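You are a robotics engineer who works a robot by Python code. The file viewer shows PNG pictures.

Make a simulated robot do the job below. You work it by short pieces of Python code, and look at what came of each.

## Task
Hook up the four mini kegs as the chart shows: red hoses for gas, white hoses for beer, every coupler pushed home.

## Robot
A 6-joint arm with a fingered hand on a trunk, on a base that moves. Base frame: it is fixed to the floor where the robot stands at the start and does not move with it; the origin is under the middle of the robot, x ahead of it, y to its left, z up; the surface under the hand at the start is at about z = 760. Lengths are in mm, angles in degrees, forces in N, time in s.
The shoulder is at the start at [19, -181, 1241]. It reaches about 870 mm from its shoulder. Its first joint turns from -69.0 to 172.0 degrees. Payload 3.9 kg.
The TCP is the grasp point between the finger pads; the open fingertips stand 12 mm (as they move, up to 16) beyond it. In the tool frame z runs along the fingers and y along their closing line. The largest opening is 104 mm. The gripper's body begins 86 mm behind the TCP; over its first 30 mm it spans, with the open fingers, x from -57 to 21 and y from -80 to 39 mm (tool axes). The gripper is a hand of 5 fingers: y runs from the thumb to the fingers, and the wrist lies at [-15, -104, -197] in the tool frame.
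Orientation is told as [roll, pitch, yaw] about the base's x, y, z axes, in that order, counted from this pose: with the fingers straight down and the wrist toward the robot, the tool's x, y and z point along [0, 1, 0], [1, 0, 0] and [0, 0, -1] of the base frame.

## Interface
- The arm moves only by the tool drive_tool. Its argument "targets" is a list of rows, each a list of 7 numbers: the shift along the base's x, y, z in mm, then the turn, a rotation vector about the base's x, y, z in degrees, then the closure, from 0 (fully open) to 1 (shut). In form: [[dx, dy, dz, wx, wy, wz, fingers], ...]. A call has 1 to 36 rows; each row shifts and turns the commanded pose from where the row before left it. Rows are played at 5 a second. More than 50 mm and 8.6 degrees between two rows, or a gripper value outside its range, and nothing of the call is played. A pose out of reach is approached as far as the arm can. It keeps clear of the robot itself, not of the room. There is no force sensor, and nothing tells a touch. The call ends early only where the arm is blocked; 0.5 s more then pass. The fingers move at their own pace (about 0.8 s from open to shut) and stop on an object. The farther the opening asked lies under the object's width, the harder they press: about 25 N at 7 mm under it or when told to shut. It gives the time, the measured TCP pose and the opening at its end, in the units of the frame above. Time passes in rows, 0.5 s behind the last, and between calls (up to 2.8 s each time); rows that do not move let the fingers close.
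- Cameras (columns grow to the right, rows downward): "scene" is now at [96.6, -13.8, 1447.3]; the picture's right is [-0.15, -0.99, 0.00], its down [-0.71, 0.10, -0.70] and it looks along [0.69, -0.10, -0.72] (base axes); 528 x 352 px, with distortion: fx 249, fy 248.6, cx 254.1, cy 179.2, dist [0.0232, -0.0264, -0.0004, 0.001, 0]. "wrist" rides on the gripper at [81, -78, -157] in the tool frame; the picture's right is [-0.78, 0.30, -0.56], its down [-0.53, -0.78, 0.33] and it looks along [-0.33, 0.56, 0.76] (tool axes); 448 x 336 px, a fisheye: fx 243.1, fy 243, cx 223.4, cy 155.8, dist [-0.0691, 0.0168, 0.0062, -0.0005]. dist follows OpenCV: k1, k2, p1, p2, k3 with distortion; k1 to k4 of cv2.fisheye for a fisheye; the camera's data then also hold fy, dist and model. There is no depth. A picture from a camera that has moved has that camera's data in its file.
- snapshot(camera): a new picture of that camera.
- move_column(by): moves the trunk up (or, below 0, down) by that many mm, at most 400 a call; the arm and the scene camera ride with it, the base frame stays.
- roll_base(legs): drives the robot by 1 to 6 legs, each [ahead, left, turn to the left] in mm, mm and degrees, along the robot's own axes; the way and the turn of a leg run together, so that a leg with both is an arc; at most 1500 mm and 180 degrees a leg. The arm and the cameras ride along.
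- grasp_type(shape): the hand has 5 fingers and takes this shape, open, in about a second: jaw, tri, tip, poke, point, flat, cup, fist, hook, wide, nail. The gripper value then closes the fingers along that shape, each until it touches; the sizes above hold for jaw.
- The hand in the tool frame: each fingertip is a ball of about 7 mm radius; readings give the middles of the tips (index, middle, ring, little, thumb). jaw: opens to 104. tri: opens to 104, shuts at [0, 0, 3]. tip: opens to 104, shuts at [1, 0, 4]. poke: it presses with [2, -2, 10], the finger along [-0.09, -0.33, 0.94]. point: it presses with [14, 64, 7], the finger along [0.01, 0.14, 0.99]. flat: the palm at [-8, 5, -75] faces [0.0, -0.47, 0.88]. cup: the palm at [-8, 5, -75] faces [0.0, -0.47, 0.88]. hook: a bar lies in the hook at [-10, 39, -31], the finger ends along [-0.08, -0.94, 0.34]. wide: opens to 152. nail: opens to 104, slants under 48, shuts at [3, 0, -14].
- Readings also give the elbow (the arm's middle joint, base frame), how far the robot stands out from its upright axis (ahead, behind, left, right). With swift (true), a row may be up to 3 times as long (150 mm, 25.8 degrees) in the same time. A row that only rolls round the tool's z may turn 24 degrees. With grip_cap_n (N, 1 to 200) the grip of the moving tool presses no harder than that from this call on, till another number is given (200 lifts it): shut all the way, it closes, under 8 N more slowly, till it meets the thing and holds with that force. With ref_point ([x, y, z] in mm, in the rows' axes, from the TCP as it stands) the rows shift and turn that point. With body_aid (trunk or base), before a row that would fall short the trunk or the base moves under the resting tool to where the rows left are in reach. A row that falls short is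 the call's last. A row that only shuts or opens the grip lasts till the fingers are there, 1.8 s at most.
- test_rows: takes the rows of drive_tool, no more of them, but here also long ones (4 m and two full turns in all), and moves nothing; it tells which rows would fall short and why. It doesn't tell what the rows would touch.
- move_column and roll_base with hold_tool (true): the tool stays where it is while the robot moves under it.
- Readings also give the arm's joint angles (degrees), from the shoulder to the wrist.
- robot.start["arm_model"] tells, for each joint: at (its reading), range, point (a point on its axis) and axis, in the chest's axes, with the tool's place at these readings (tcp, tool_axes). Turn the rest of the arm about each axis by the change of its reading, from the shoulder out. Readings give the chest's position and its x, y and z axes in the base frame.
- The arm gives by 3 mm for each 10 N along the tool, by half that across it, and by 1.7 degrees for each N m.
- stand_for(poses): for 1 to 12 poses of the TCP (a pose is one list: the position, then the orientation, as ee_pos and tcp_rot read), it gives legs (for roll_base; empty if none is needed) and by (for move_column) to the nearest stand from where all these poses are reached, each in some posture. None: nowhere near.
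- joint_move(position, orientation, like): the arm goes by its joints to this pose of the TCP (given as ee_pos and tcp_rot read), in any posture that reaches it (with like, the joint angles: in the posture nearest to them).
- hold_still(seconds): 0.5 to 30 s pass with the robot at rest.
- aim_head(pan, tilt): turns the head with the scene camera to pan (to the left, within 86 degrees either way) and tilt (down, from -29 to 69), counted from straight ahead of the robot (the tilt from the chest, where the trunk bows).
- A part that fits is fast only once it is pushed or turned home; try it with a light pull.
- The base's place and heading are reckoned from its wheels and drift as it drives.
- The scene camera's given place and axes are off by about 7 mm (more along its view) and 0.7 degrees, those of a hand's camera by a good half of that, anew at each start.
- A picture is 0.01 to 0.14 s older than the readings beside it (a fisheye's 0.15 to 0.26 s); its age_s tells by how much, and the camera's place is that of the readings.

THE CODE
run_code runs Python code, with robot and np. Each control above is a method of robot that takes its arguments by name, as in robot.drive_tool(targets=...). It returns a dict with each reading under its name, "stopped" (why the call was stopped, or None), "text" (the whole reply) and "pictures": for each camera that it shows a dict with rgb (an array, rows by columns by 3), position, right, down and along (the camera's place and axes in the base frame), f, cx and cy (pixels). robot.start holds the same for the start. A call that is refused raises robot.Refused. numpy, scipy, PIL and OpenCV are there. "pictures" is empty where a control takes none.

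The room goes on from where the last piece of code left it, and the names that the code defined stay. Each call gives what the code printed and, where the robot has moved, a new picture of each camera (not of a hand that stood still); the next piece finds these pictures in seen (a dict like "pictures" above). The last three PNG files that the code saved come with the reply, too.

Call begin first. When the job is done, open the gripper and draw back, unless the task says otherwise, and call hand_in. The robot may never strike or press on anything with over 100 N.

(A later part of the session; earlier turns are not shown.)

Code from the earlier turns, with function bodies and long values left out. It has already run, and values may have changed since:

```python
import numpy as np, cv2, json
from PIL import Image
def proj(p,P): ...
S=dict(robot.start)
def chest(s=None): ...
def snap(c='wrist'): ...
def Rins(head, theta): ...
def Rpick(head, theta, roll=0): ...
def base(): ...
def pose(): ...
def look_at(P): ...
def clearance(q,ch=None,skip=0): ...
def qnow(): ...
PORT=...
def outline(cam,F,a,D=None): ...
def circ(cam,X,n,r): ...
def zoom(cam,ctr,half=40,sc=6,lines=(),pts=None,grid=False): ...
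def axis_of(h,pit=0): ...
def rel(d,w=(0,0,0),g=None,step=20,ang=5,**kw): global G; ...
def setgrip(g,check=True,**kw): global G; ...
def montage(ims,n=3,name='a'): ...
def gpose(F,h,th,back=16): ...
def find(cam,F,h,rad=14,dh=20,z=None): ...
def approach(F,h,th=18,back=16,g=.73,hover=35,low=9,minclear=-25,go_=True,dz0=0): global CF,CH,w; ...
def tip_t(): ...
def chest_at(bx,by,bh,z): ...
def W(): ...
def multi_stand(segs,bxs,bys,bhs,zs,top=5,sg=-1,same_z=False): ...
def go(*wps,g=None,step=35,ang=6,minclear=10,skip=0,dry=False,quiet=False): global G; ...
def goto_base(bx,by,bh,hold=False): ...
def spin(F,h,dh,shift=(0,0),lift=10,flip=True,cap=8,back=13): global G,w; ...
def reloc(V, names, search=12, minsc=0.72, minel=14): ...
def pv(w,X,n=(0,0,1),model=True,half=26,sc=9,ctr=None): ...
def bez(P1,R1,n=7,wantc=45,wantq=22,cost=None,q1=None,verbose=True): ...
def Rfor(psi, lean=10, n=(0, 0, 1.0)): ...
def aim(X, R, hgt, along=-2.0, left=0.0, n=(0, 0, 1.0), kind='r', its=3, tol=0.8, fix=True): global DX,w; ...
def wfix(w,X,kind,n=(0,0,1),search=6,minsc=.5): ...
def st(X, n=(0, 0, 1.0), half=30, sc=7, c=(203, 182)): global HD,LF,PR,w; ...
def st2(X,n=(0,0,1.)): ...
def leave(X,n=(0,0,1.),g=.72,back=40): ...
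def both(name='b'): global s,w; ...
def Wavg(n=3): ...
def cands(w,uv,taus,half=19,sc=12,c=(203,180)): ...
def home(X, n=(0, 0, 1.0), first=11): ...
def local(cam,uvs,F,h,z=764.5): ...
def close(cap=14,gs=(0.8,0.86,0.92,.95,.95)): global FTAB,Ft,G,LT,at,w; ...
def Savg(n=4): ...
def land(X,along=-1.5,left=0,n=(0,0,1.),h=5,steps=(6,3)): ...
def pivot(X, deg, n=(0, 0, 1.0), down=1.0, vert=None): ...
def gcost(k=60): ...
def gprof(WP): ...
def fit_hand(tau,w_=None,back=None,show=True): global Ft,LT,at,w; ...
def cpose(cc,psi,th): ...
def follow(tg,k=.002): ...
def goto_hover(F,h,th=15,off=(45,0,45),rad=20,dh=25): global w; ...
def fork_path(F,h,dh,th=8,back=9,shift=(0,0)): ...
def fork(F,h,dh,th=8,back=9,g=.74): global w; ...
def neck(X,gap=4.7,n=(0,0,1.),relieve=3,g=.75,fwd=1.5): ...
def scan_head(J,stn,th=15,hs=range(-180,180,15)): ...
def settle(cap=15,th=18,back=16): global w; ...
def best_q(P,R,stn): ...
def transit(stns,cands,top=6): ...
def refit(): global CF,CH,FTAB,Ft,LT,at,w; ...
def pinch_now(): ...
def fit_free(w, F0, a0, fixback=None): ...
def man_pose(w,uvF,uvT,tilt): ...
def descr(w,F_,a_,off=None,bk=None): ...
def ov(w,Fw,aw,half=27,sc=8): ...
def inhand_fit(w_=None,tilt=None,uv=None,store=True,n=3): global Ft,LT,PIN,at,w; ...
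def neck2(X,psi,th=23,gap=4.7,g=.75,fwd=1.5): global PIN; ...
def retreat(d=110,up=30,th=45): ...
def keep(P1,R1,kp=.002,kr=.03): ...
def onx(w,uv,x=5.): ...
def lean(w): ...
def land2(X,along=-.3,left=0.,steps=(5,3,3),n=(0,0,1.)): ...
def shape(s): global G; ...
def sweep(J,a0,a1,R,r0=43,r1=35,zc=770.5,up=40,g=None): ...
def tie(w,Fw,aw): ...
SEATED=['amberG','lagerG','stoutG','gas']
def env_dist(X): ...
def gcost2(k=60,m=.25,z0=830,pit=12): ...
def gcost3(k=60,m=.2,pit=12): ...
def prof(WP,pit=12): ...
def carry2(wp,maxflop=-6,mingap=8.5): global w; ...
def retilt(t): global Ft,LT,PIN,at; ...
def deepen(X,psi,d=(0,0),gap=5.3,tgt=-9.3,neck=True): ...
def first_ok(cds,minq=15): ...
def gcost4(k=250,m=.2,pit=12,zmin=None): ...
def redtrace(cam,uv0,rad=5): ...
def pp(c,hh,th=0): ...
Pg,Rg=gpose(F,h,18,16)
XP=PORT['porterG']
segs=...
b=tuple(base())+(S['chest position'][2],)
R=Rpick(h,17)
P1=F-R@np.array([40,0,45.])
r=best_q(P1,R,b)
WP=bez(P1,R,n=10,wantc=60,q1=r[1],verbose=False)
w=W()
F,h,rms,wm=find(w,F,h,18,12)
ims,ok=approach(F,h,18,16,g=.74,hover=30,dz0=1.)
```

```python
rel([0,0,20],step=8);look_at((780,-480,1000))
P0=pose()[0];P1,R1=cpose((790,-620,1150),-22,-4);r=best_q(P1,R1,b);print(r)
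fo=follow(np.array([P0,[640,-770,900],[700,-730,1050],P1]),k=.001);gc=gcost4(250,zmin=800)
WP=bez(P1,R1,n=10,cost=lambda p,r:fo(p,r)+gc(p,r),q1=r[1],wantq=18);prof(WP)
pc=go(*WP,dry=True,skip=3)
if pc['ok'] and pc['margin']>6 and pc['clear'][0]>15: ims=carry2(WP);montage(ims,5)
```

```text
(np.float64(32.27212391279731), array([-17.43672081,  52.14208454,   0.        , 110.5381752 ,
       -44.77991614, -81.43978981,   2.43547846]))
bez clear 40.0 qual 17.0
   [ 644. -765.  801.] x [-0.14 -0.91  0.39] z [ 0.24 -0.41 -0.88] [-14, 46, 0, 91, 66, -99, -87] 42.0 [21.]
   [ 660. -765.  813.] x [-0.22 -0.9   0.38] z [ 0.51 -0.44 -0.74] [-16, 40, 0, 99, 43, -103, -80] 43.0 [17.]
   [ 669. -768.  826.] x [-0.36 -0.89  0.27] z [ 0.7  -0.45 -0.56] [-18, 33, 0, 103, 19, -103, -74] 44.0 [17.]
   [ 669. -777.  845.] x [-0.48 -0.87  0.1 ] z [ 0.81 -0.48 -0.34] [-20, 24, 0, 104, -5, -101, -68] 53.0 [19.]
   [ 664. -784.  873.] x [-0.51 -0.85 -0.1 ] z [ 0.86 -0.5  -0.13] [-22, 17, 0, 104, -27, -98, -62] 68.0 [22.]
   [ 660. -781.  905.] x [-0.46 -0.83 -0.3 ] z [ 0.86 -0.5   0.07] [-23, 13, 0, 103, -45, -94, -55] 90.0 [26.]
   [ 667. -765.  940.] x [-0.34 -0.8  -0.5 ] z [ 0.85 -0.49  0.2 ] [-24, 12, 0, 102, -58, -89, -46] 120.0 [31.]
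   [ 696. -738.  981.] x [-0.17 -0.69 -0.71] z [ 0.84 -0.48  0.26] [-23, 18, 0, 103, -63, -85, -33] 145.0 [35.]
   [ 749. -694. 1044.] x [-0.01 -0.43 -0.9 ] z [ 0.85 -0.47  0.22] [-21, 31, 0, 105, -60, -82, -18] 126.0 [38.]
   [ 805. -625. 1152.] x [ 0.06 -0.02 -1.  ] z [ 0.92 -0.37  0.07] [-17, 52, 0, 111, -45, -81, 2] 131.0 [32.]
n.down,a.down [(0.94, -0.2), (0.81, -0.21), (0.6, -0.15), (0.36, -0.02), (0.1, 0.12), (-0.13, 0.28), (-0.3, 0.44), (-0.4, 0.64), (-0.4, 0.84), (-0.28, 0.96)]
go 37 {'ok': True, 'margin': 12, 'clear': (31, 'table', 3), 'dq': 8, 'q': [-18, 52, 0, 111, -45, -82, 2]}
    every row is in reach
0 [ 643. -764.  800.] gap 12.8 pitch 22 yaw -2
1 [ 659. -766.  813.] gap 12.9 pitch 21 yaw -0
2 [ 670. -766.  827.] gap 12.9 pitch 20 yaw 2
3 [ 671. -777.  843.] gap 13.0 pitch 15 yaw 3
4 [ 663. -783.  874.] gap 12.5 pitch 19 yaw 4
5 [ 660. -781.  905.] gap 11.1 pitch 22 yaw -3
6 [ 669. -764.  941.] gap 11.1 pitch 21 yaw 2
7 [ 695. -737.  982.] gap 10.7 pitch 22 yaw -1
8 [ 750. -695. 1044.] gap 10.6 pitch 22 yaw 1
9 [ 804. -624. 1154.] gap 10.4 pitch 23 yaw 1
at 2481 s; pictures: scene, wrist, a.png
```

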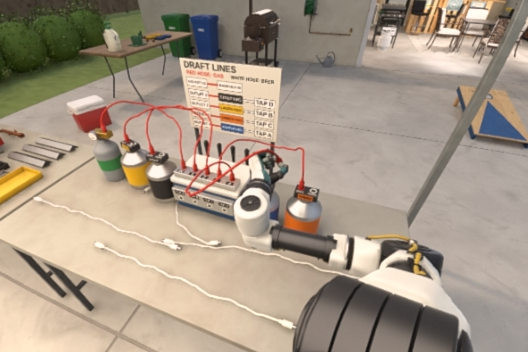

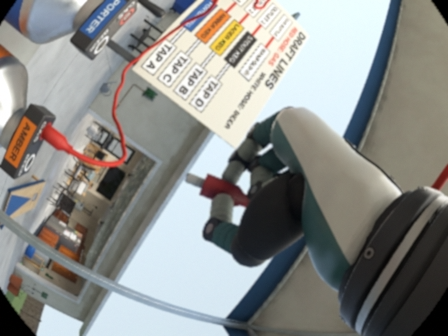

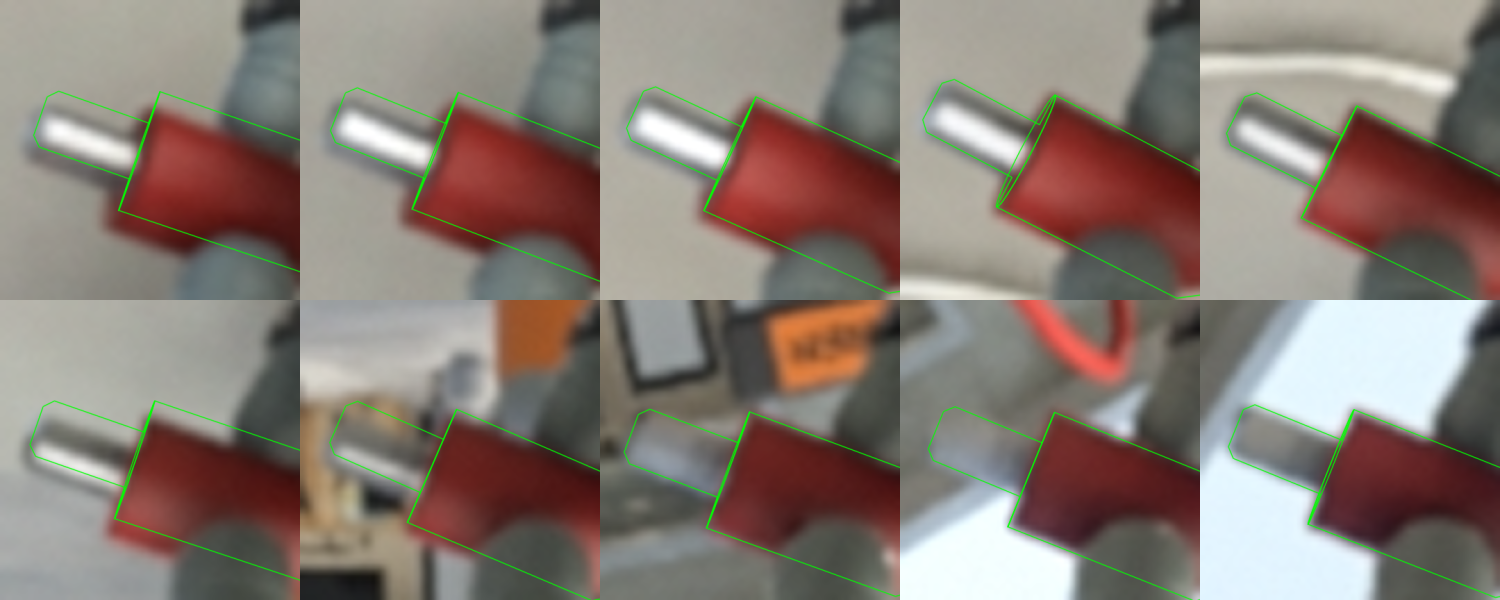

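```python
import inspect
w=W();s=snap('scene')
print(pose()[0],base(),S['finger_gap'] if 'finger_gap' in S else S.keys())
montage([w['rgb'],s['rgb']]) if False else None
```

```text
[ 803.6 -625.5 1154. ] [ 158.8 -851.4   80.1] 10.4
at 2481 s; pictures: scene, wrist
```

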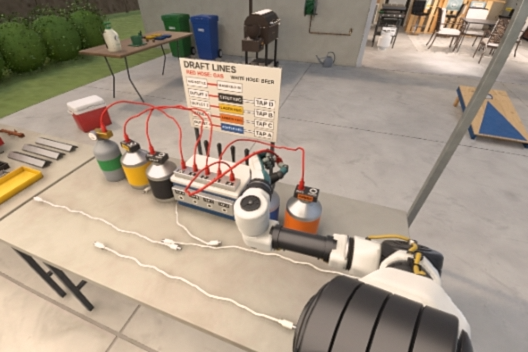

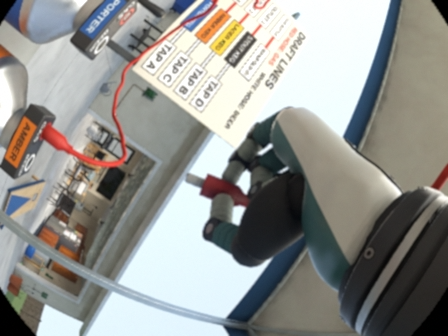

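```python
X=PORT['porterG'];print(X,PORT['porterB'],SEATED)
b=tuple(base())+(S['chest position'][2],)
cands=[((820,-570,1125),-22,10),((845,-535,1105),-22,18),((840,-500,1100),-30,20),((850,-520,1080),-12,20),((850,-515,1075),-28,22)]
for c in cands:
    p=cpose(*c);r=best_q(*p,b);print(c,round(r[0]),r[1].round() if r[1] is not None else None,clearance(r[1],chest()) if r[1] is not None else None)
print(qnow())
go(*[cpose(*c) for c in cands],dry=True)
```

```text
[ 871.74089492 -517.73523915  987.06671241] [ 880.0664266  -558.90622329  986.94613303] ['amberG', 'lagerG', 'stoutG', 'gas']
((820, -570, 1125), -22, 10) 39 [ -2.  45.   0. 102. -35. -74.  -3.] (120, 'c_amberG', 5)
((845, -535, 1105), -22, 18) 42 [  7.  41.   0.  93. -29. -69.  -5.] (106, 'porter', 3)
((840, -500, 1100), -30, 20) 49 [ 21.  31.   0.  80. -39. -71.  -7.] (104, 'porter', 0)
((850, -520, 1080), -12, 20) 39 [  2.  44.   0.  92. -24. -58.  -3.] (82, 'porter', 3)
((850, -515, 1075), -28, 22) 49 [ 16.  34.   0.  81. -34. -69.  -4.] (77, 'porter', 3)
[-18.3  53.6   0.  111.6 -43.9 -82.6   3.1]
go 13 {'ok': True, 'margin': 36, 'clear': (79, 'porter', 3), 'dq': 7, 'q': [16, 34, 0, 82, -35, -69, -4]}
    every row is in reach
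at 2481 s; pictures: scene, wrist
```

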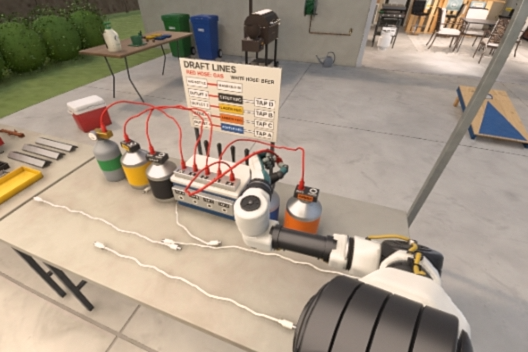

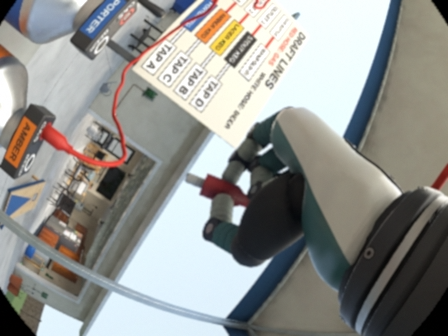

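```python
V=[];ims=[]
for c in cands[:3]:
    go(cpose(*c),step=14,ang=3,quiet=True);w=W();V.append(w);print(S['finger_gap'])
    im=inhand_fit(w);ims.append(w['rgb'])
    if S['finger_gap']<8.5: break
montage(ims,3)
s=snap('scene');Image.fromarray(zoom(s,(235,175),75,6)).save('b.png')
```

```text
10.4
   tilt -0.7   Ft [18.9 -0.3 -7.1] yaw 0.1 pitch 22.7 tip [32.3 -0.3 -1.5] off [-0.3 -0.5  0.8] back 17.5
10.4
   tilt 0.8   Ft [19.3 -0.5 -7.3] yaw 0.2 pitch 20.8 tip [32.9 -0.4 -2.2] off [-0.4 -0.7  1. ] back 17.8
10.3
   tilt 0.6   Ft [19.2 -0.4 -6.3] yaw 3.6 pitch 19.4 tip [32.9  0.4 -1.5] off [-0.7 -1.7  2.4] back 18.1
at 2487 s; pictures: scene, wrist, a.png, b.png
```

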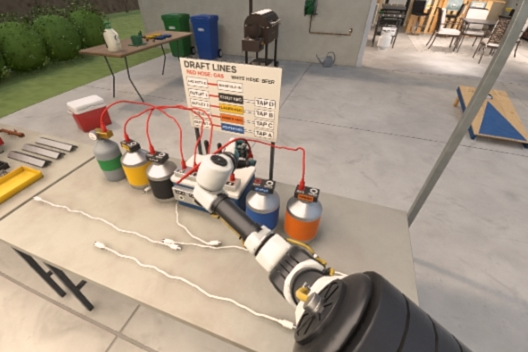

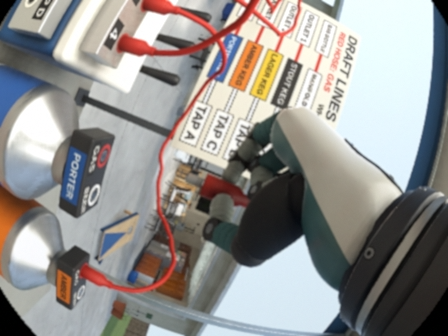

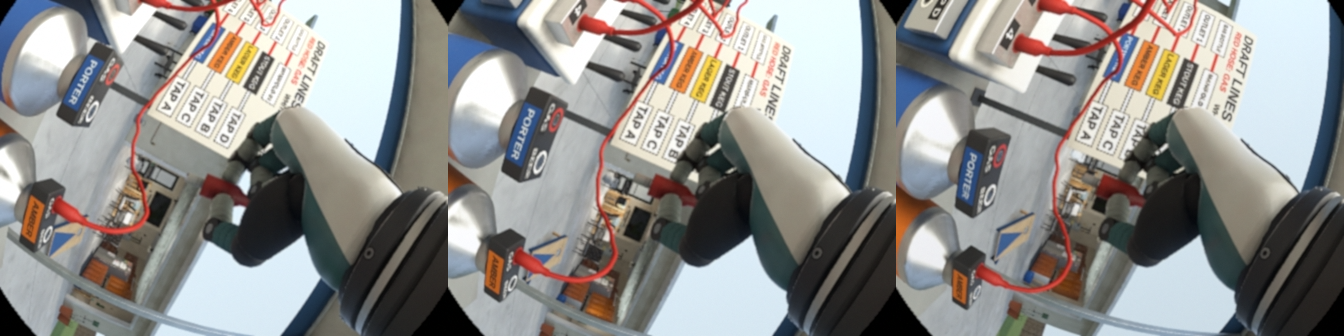

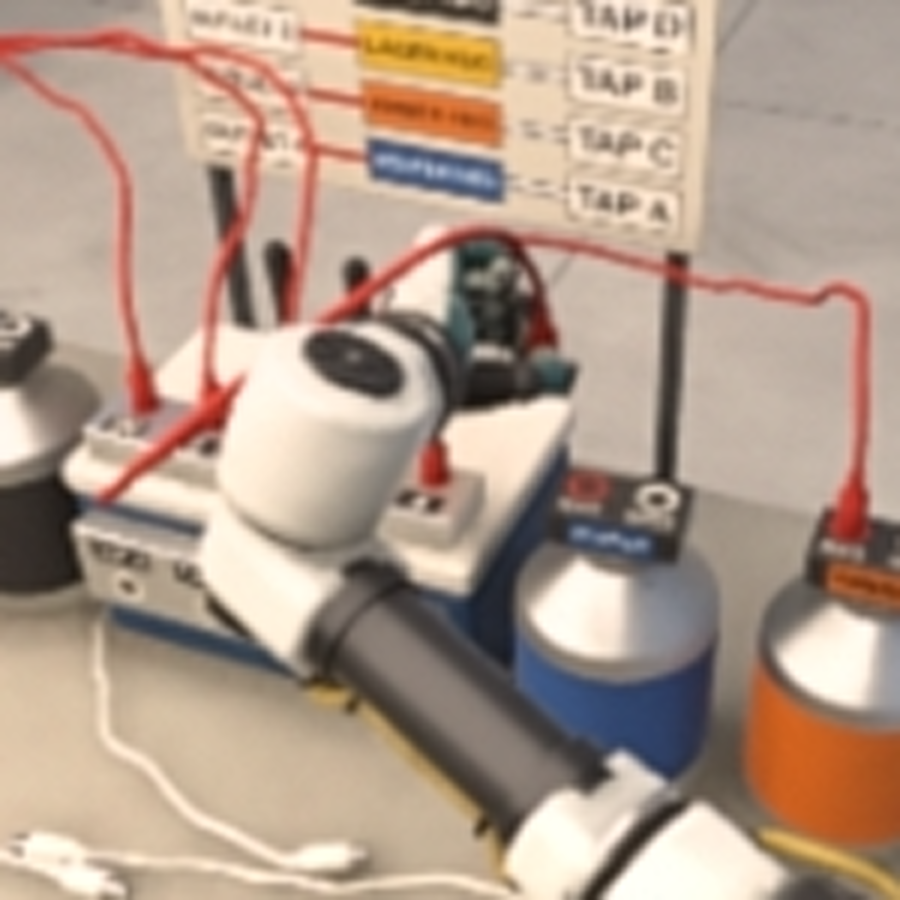

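```python
go(cpose((855,-520,1072),-24,20),step=12,ang=3,quiet=True);w=W();V.append(w);print(S['finger_gap']);im=inhand_fit(w)
reloc(V,['porterG','porterB'],search=16,minsc=.65,minel=14)
X=PORT['porterG'];print(X)
montage([zoom(v,proj(v,X)[0],40,6,[circ(v,X,(0,0,1),11.5),circ(v,PORT['porterB'],(0,0,1),11.5)]) for v in V],4);Image.fromarray(im).save('b.png')
```

```text
10.3
   tilt 2.5   Ft [19.9 -0.3 -7.5] yaw 1.6 pitch 18.2 tip [33.7  0.1 -2.9] off [-0.5 -1.   1.5] back 18.4
reloc [-1.22  2.24 -0.15  0.09] n 8 rms 0.16 ['porterB', 'porterG']
[ 870.48790863 -515.5003136   986.91651851]
at 2489 s; pictures: scene, wrist, a.png, b.png
```

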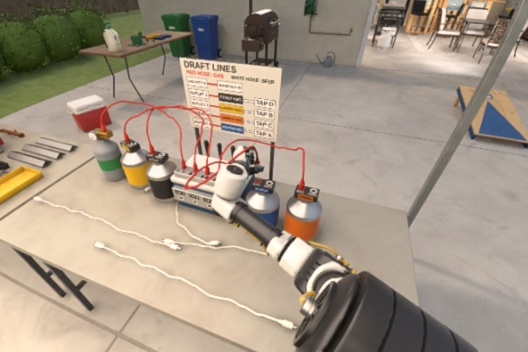

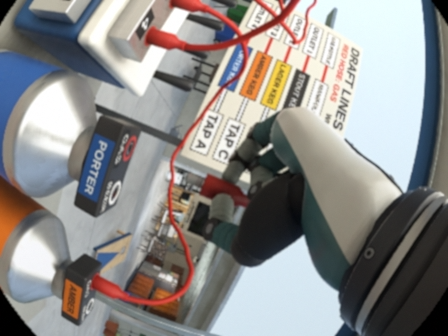

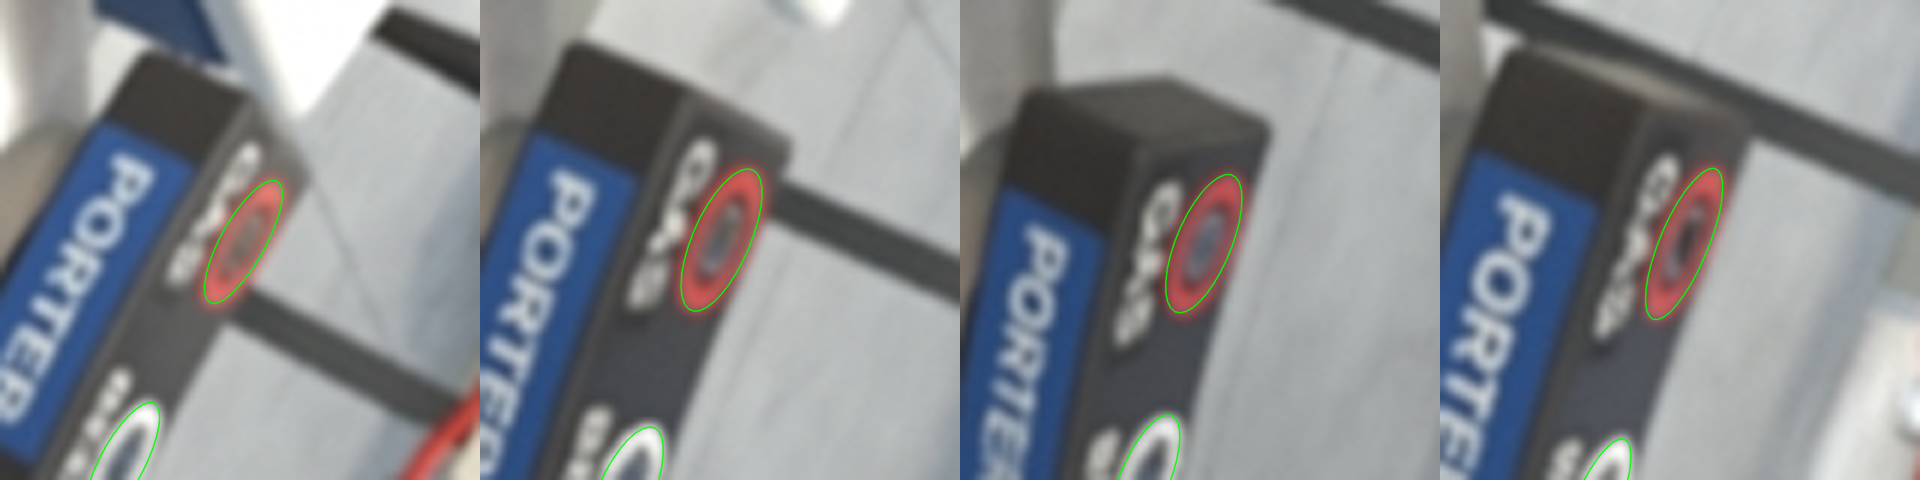

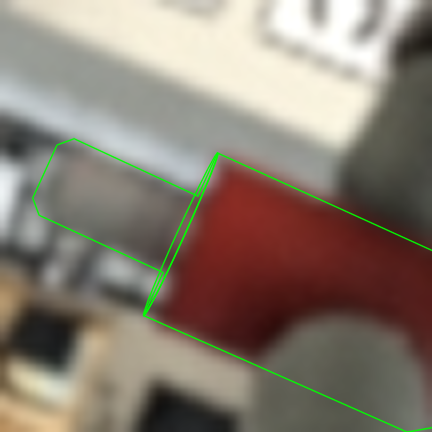

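```python
psi=-25;R=Rins(psi,23)
go((X+[0,0,28]-R@tip_t(),R),step=10,ang=3,quiet=True,minclear=0)
w=Wavg(3);im=inhand_fit(w);w2=wfix(w,X,'r');DX=w2['P']-w['P'];print(DX,S['finger_gap'])
im2=aim(X,R,12,along=-.5,fix=False)
im3=inhand_fit()
montage([cv2.resize(i,(468,468)) for i in (im,im2,im3)],3)
```

```text
tilt 1.7   Ft [19.8 -0.4 -7.1] yaw 1.4 pitch 19.1 tip [33.5 -0.1 -2.4] off [-0.5 -1.   1.5] back 18.4
   wrist ring [151.  161.3] 0.8 [ 0.  -0.7  0.1]
[ 0.03196057 -0.65306521  0.08895945] 10.3
   tip err fwd -1.4 left 0.0 up -15.3
   tip err fwd -0.4 left 2.0 up -1.0
   tip err fwd -0.1 left -0.7 up 2.0
   tilt 4.7   Ft [19.3 -0.7 -8.2] yaw 0.4 pitch 16.5 tip [33.2 -0.6 -4.1] off [-0.4 -1.   1.5] back 17.6
at 2495 s; pictures: scene, wrist, a.png
```

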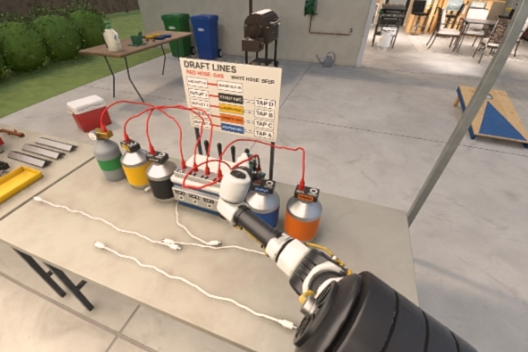

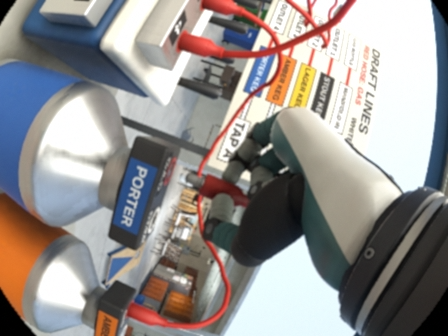

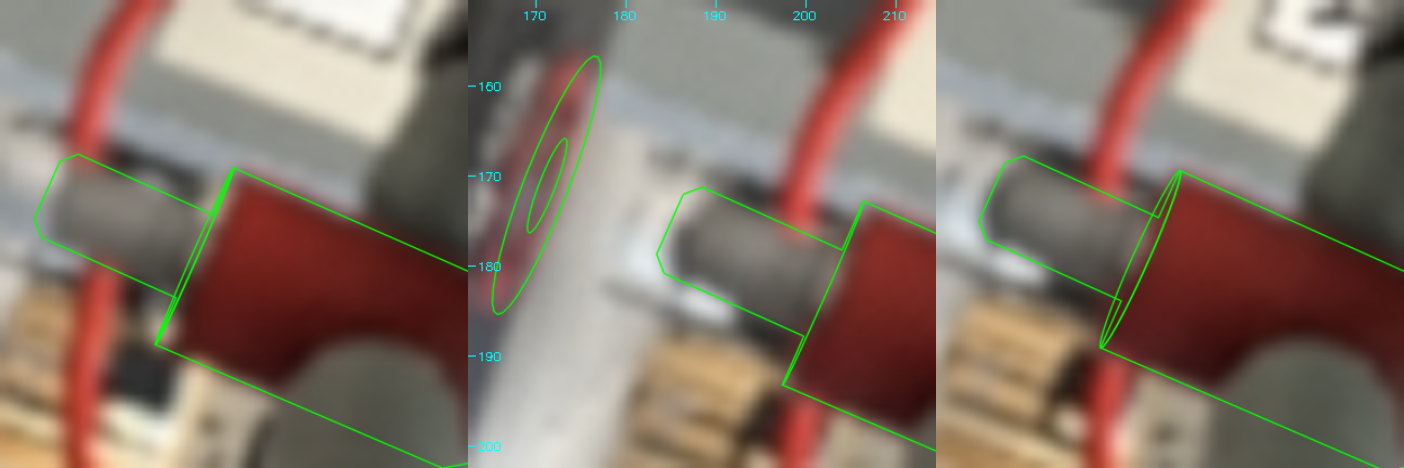

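```python
retilt(.7)
ims=land2(X,along=-1.,left=0.)
montage(ims,3)
```

```text
   Ft [18.9 -0.2 -7.1] yaw 2.2 pitch 20.1 tip [32.5  0.4 -2.1] off [-0.5 -1.   1.5] back 17.6
   tip err fwd -1.3 left -1.2 up -7.0
   tip err fwd 0.6 left 0.8 up -0.7
   tip err fwd -0.5 left -0.5 up -1.2
pinch fwd,left,up [ 0.8 -0.1 31.2] | model tip [-0.9  1.  -0.8] gap 10.3 idx [2.1, 13.7, -13.1] th [3.7, -12.5, -16.2]
pinch fwd,left,up [ 0.7  0.6 31.2] | model tip [-1.   1.8 -0.8] gap 10.5 idx [2.1, 13.7, -13.1] th [3.0, -11.6, -17.2]
pinch fwd,left,up [-0.4 -0.1 29.5] | model tip [-2.   1.2 -2.5] gap 10.6 idx [2.1, 13.7, -13.1] th [2.5, -12.4, -17.6]
at 2501 s; pictures: scene, wrist, a.png
```

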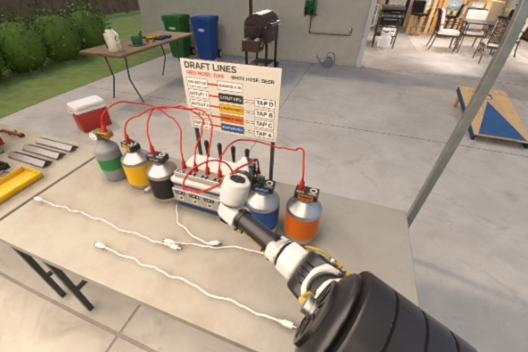

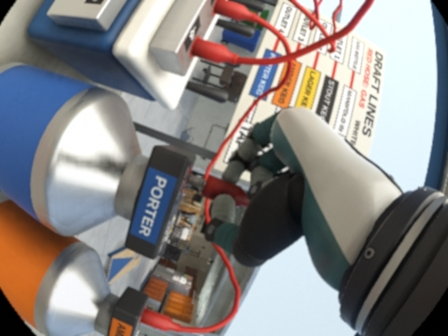

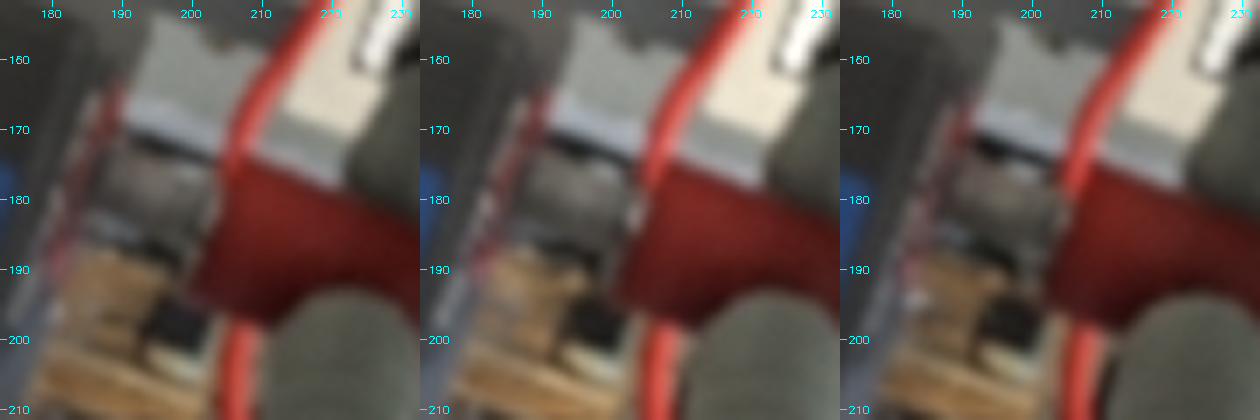

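```python
rel([0,0,11],step=4);w=Wavg(4);im=inhand_fit(w)
wd=dict(w);wd['P']=w['P']+DX;wd['position']=w['position']+DX
st(X)
montage([cv2.resize(im,(600,600)),cv2.resize(pv(wd,X,sc=12),(600,600)),cv2.resize(pv(wd,X,sc=12,model=False),(600,600))],3)
los=X-wd['position'];print(los,los@HD,los@LF)
```

```text
tilt 5.2   Ft [19.3 -1.3 -8.9] yaw -1.6 pitch 17.0 tip [33.2 -1.7 -4.7] off [-0.3 -0.6  0.9] back 16.3
pinch fwd,left,up [-0.2 -0.6 35. ] | model tip [-3.3 -1.5  4.4] gap 10.0 idx [3.4, 11.7, -13.6] th [4.7, -11.5, -15.6]
[180.43837191   1.43713841 -21.17468316] 162.8868412046547 77.6398633811749
at 2503 s; pictures: scene, wrist, a.png
```

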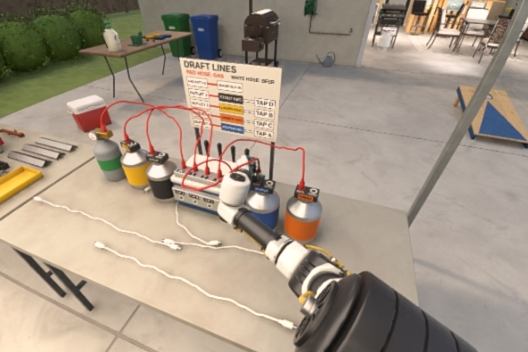

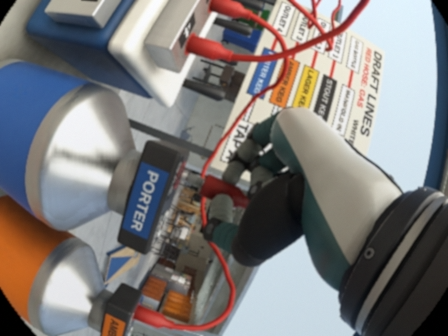

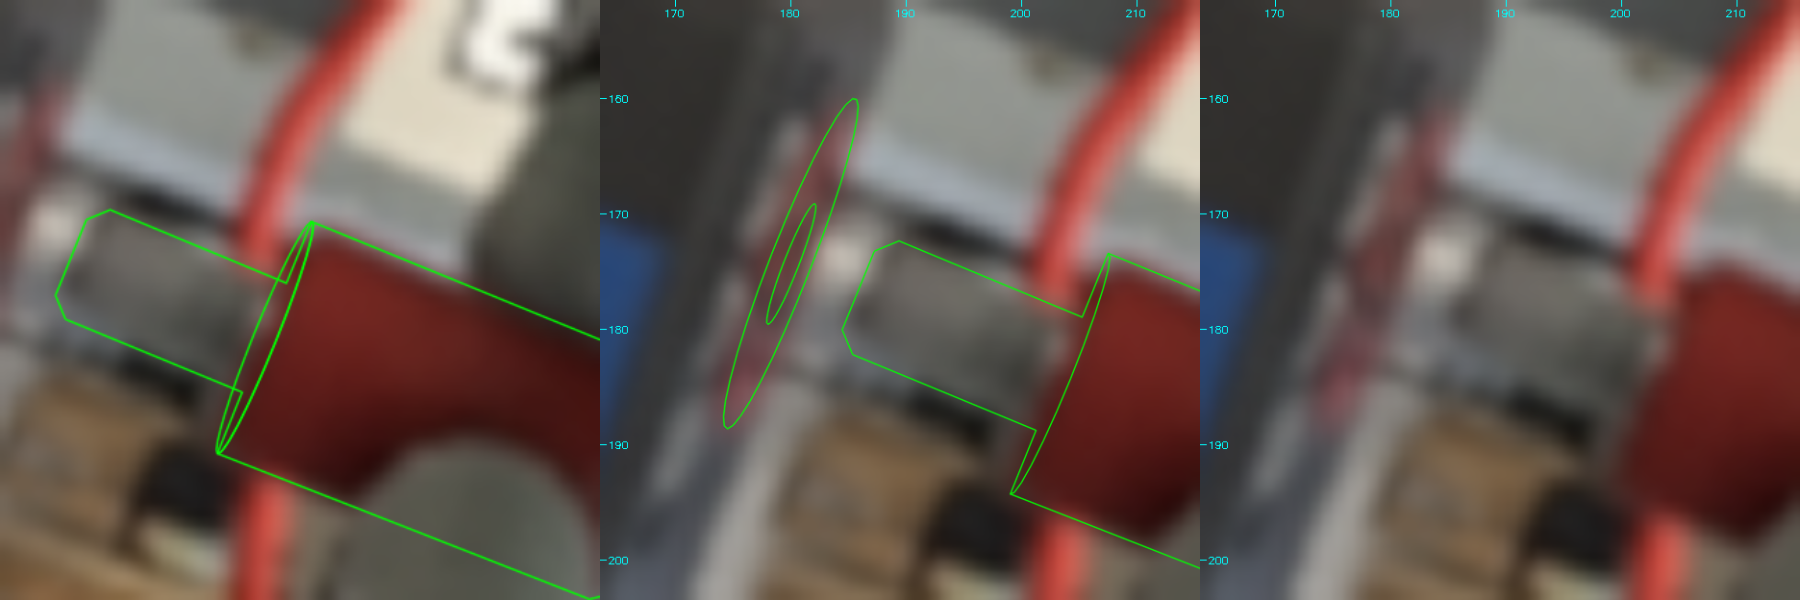

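```python
ims=land2(X,along=-0.3,left=0.,steps=(5,3,3))
montage(ims,3)
```

```text
tip err fwd 3.0 left 1.6 up -0.5
   tip err fwd 0.1 left 0.4 up -0.8
pinch fwd,left,up [ 3.7  1.2 30. ] | model tip [ 0.6  0.3 -0.6] gap 8.4 idx [2.8, 12.9, -11.8] th [4.7, -11.5, -15.6]
pinch fwd,left,up [ 3.4  0.7 29.9] | model tip [ 0.3 -0.1 -0.7] gap 8.9 idx [2.8, 12.9, -11.8] th [3.2, -11.7, -16.0]
pinch fwd,left,up [ 2.8  1.7 28.5] | model tip [-0.3  1.1 -2.1] gap 9.2 idx [2.5, 13.4, -12.6] th [2.5, -11.1, -17.0]
at 2509 s; pictures: scene, wrist, a.png
```

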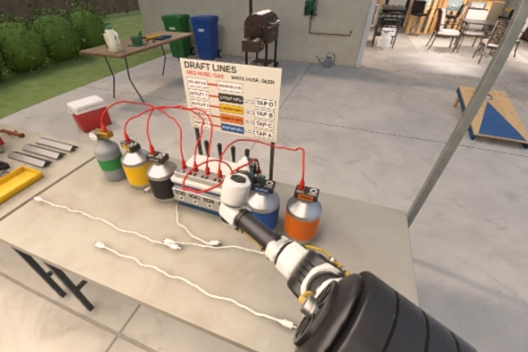

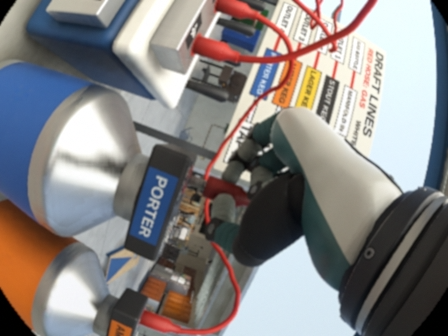

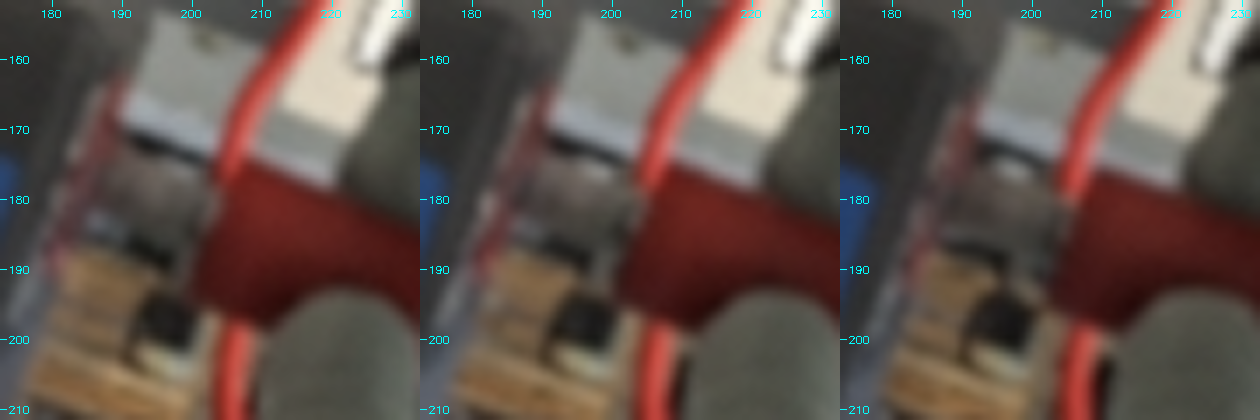

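```python
u=los.copy();u[2]=0;u/=np.linalg.norm(u)
rel([0,0,3],step=3);ims=[st(X)]
for i in range(4):
    rel(-u*1.8,step=2);ims.append(st(X))
    if PR[2]<27: break
montage(ims,3)
```

```text
pinch fwd,left,up [ 3.1  1.1 29. ] | model tip [ 0.   0.2 -1.6] gap 9.6 idx [2.5, 13.4, -12.6] th [2.5, -11.1, -17.0]
pinch fwd,left,up [ 1.5  0.2 29.1] | model tip [-1.6 -0.6 -1.5] gap 9.6 idx [2.5, 13.4, -12.6] th [3.3, -11.2, -15.4]
pinch fwd,left,up [-0.8 -0.3 28. ] | model tip [-3.9 -1.1 -2.5] gap 10.6 idx [3.7, 12.7, -13.0] th [4.0, -12.2, -15.8]
pinch fwd,left,up [-1.9 -2.4 27.9] | model tip [-4.9 -3.2 -2.7] gap 10.5 idx [3.7, 12.7, -13.0] th [4.0, -12.2, -15.8]
pinch fwd,left,up [-3.5 -1.8 28.7] | model tip [-6.6 -2.7 -1.9] gap 10.2 idx [3.7, 12.7, -13.0] th [4.0, -12.2, -15.8]
at 2515 s; pictures: scene, wrist, a.png
```

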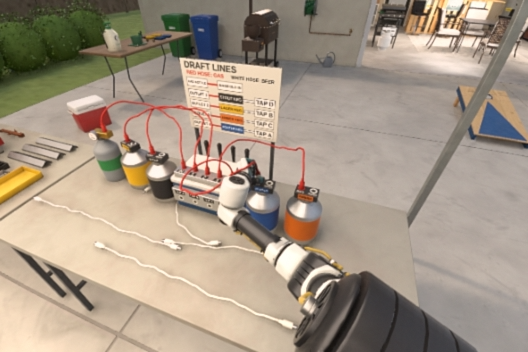

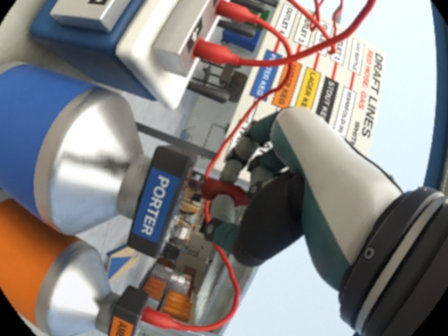

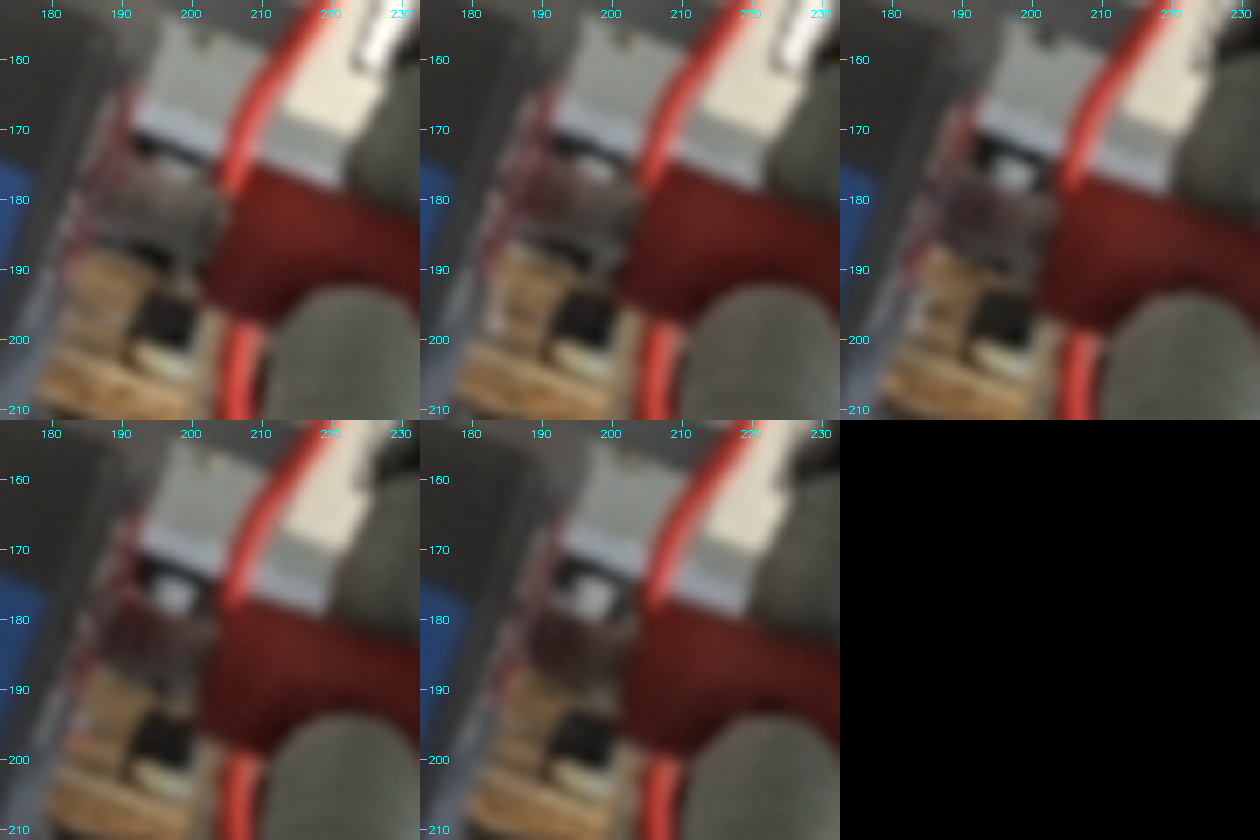

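```python
rel([0,0,12],step=4);w=Wavg(4);im=inhand_fit(w)
wd=dict(w);wd['P']=w['P']+DX;wd['position']=w['position']+DX
st(X)
montage([cv2.resize(im,(600,600)),cv2.resize(pv(wd,X,sc=12),(600,600)),cv2.resize(pv(wd,X,sc=12,model=False),(600,600))],3)
```

```text
tilt 7.6   Ft [18.2 -2.4 -8.2] yaw -3.6 pitch 15.5 tip [32.1 -3.3 -4.3] off [-0.6 -1.3  1.9] back 15.0
pinch fwd,left,up [-2.9 -2.8 37.4] | model tip [-6.5 -4.6  8.1] gap 10.2 idx [4.7, 12.7, -12.4] th [4.0, -12.2, -15.8]
at 2517 s; pictures: scene, wrist, a.png
```

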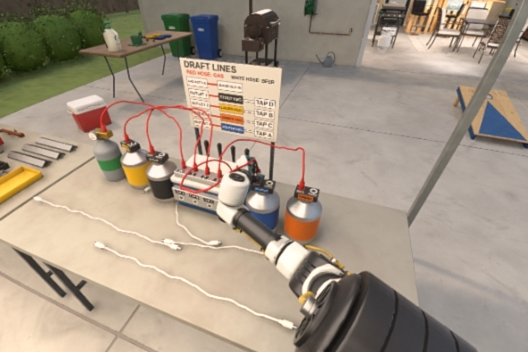

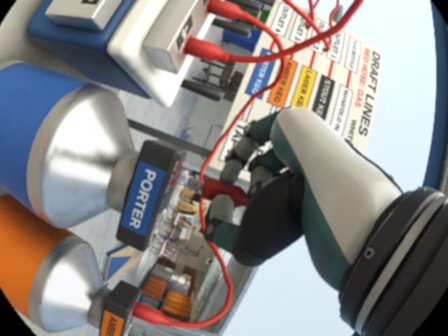

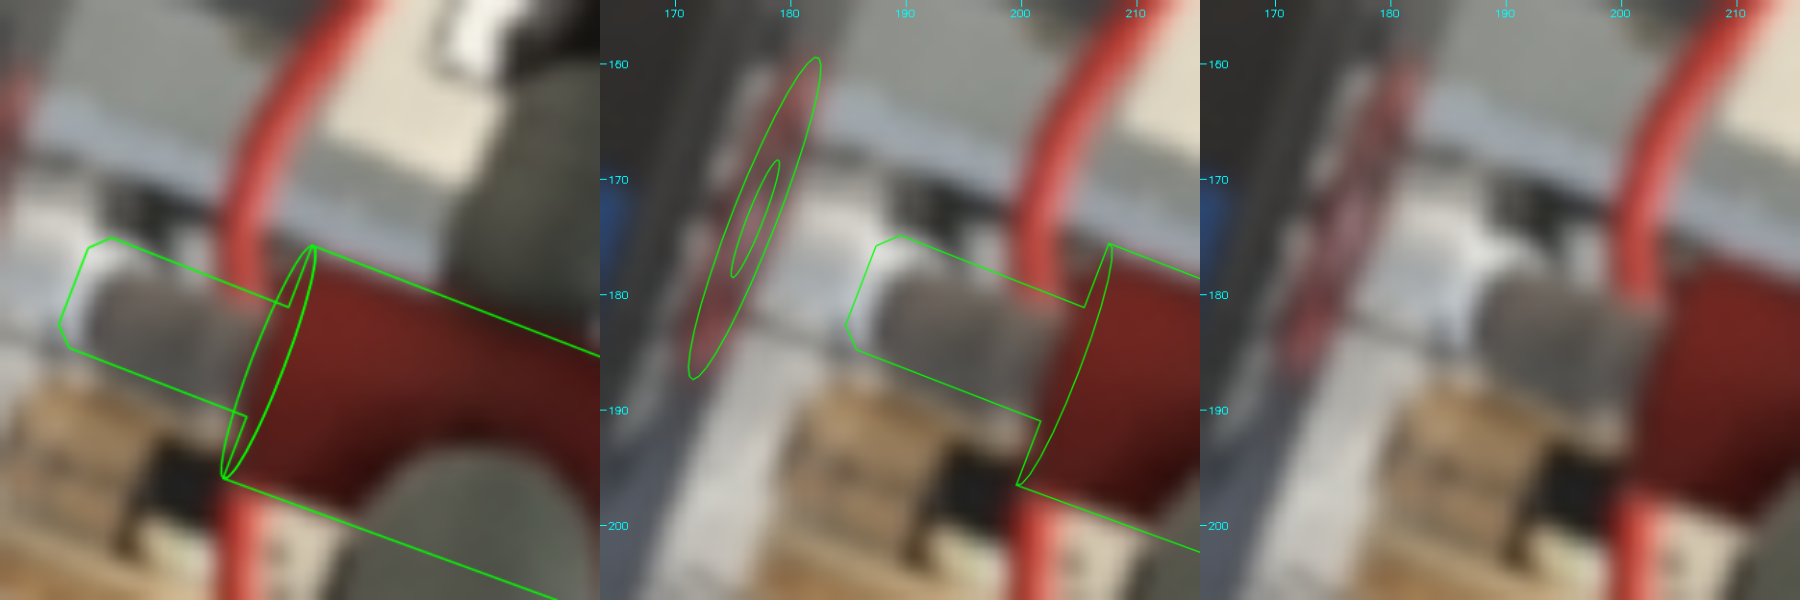

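```python
im0=inhand_fit(w,tilt=-11,uv=((204,187),(191,183))) if False else None
Fw,aw=man_pose(w,np.array((204.,187.2)),np.array((190.,182.8)),-11);q=tie(w,Fw,aw);descr(w,*q);Ft,at=q[:2];PIN=Ft-at*q[3];LT=q[3]+14.5
R=Rins(psi,33)
go((X+[0,0,22]-R@tip_t(),R),step=6,ang=2.5,quiet=True,minclear=0)
w=Wavg(4);im0=ov(w,w['P']+w['R']@Ft,w['R']@at);im=inhand_fit(w,store=False);w2=wfix(w,X,'r');print(w2['P']-w['P'],S['finger_gap'])
montage([cv2.resize(im0,(600,600)),cv2.resize(im,(600,600)),cv2.resize(pv(w2,X,sc=12,model=False,half=36),(600,600))],3)
```

```text
Ft [15.7 -0.8 -3.9] yaw 1.1 pitch 34.2 tip [27.7 -0.6  4.3] off [-1.1 -0.9  1.7] back 15.1
   tilt -12.7   Ft [15.3 -0.3 -3.8] yaw 3.5 pitch 35.2 tip [27.1  0.4  4.6] off [-1.2 -0.9  1.7] back 14.8
   wrist ring [160.6 173. ] 0.85 [ 0.  -0.   0.1]
[ 0.04895347 -0.0473402   0.13107618] 10.2
at 2519 s; pictures: scene, wrist, a.png
```

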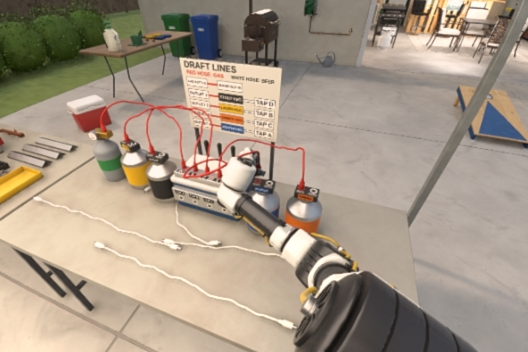

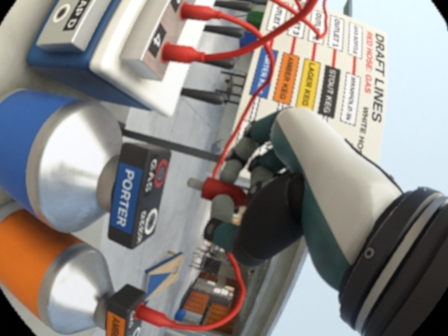

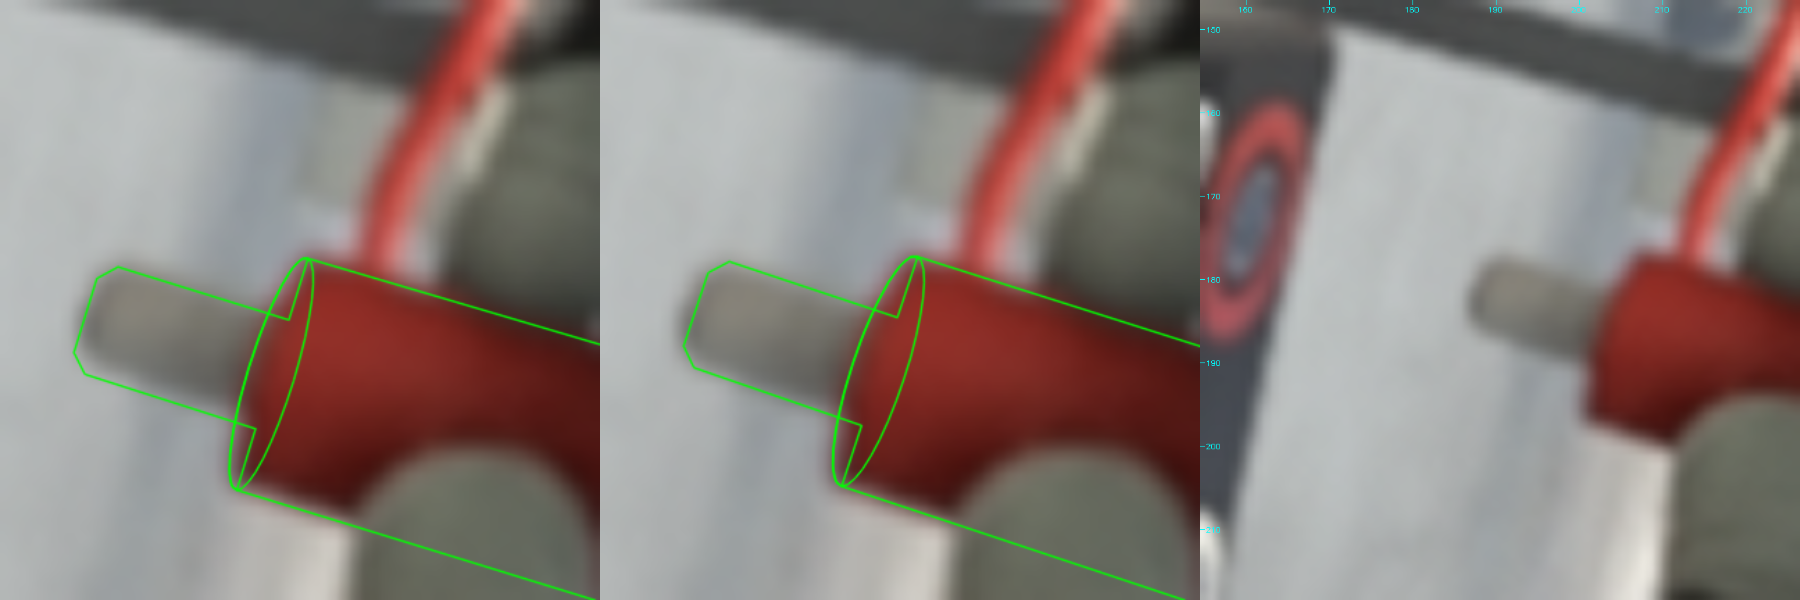

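```python
im=inhand_fit(w);DX=w2['P']-w['P']
im=aim(X,R,4,along=-2,left=-.7,fix=False,its=3,tol=.7);ims=[cv2.resize(im,(420,420))]
for dz in (5,3):
    rel([0,0,-dz],step=3);ims.append(st(X))
montage(ims,3)
```

```text
tilt -12.7   Ft [15.3 -0.3 -3.8] yaw 3.5 pitch 35.2 tip [27.1  0.4  4.6] off [-1.2 -0.9  1.7] back 14.8
   tip err fwd -2.9 left -1.4 up -18.5
   tip err fwd -0.9 left 0.8 up 0.1
   tip err fwd -0.1 left -0.3 up 0.4
pinch fwd,left,up [-3.2 -1.8 28.3] | model tip [-2.1 -0.3 -1. ] gap 10.2 idx [4.7, 12.7, -12.4] th [4.0, -12.2, -15.8]
pinch fwd,left,up [-3.9 -2.3 26.7] | model tip [-2.9 -0.8 -2.6] gap 10.2 idx [4.7, 12.7, -12.4] th [4.0, -12.2, -15.8]
at 2524 s; pictures: scene, wrist, a.png
```

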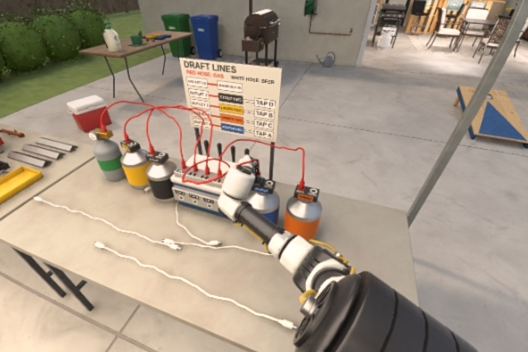

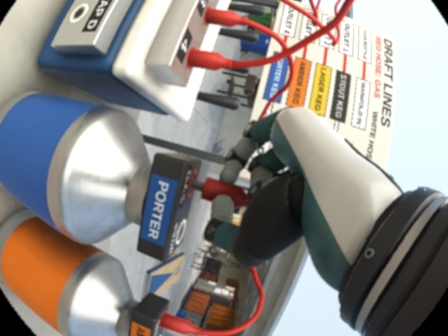

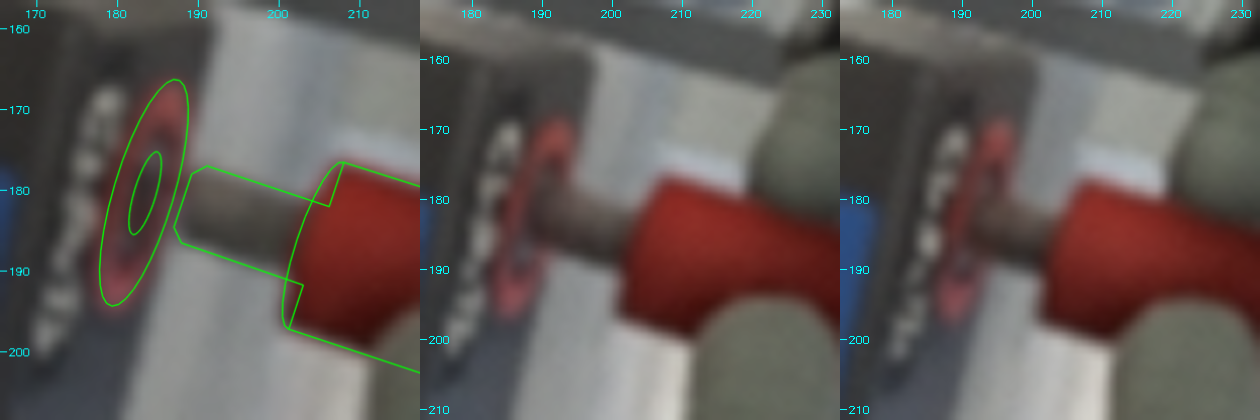

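```python
ims=deepen(X,psi,neck=False)
montage(ims,4)
```

```text
pinch fwd,left,up [-4.3 -1.7 24. ] | model tip [-3.2 -0.2 -5.3] gap 10.2 idx [4.7, 12.7, -12.4] th [4.0, -12.2, -15.8]
pinch fwd,left,up [-3.6 -2.7 21.6] | model tip [-2.4 -1.1 -7.6] gap 10.2 idx [4.7, 12.7, -12.4] th [4.0, -12.2, -15.8]
pinch fwd,left,up [-3.  -1.3 20.9] | model tip [-1.9  0.3 -8.4] gap 10.3 idx [4.7, 12.7, -12.4] th [1.6, -12.1, -15.7]
pinch fwd,left,up [-3.2 -1.6 19. ] | model tip [ -1.9  -0.2 -10.2] gap 9.9 idx [4.7, 12.7, -12.4] th [1.6, -12.1, -15.7]
at 2529 s; pictures: scene, wrist, a.png
```

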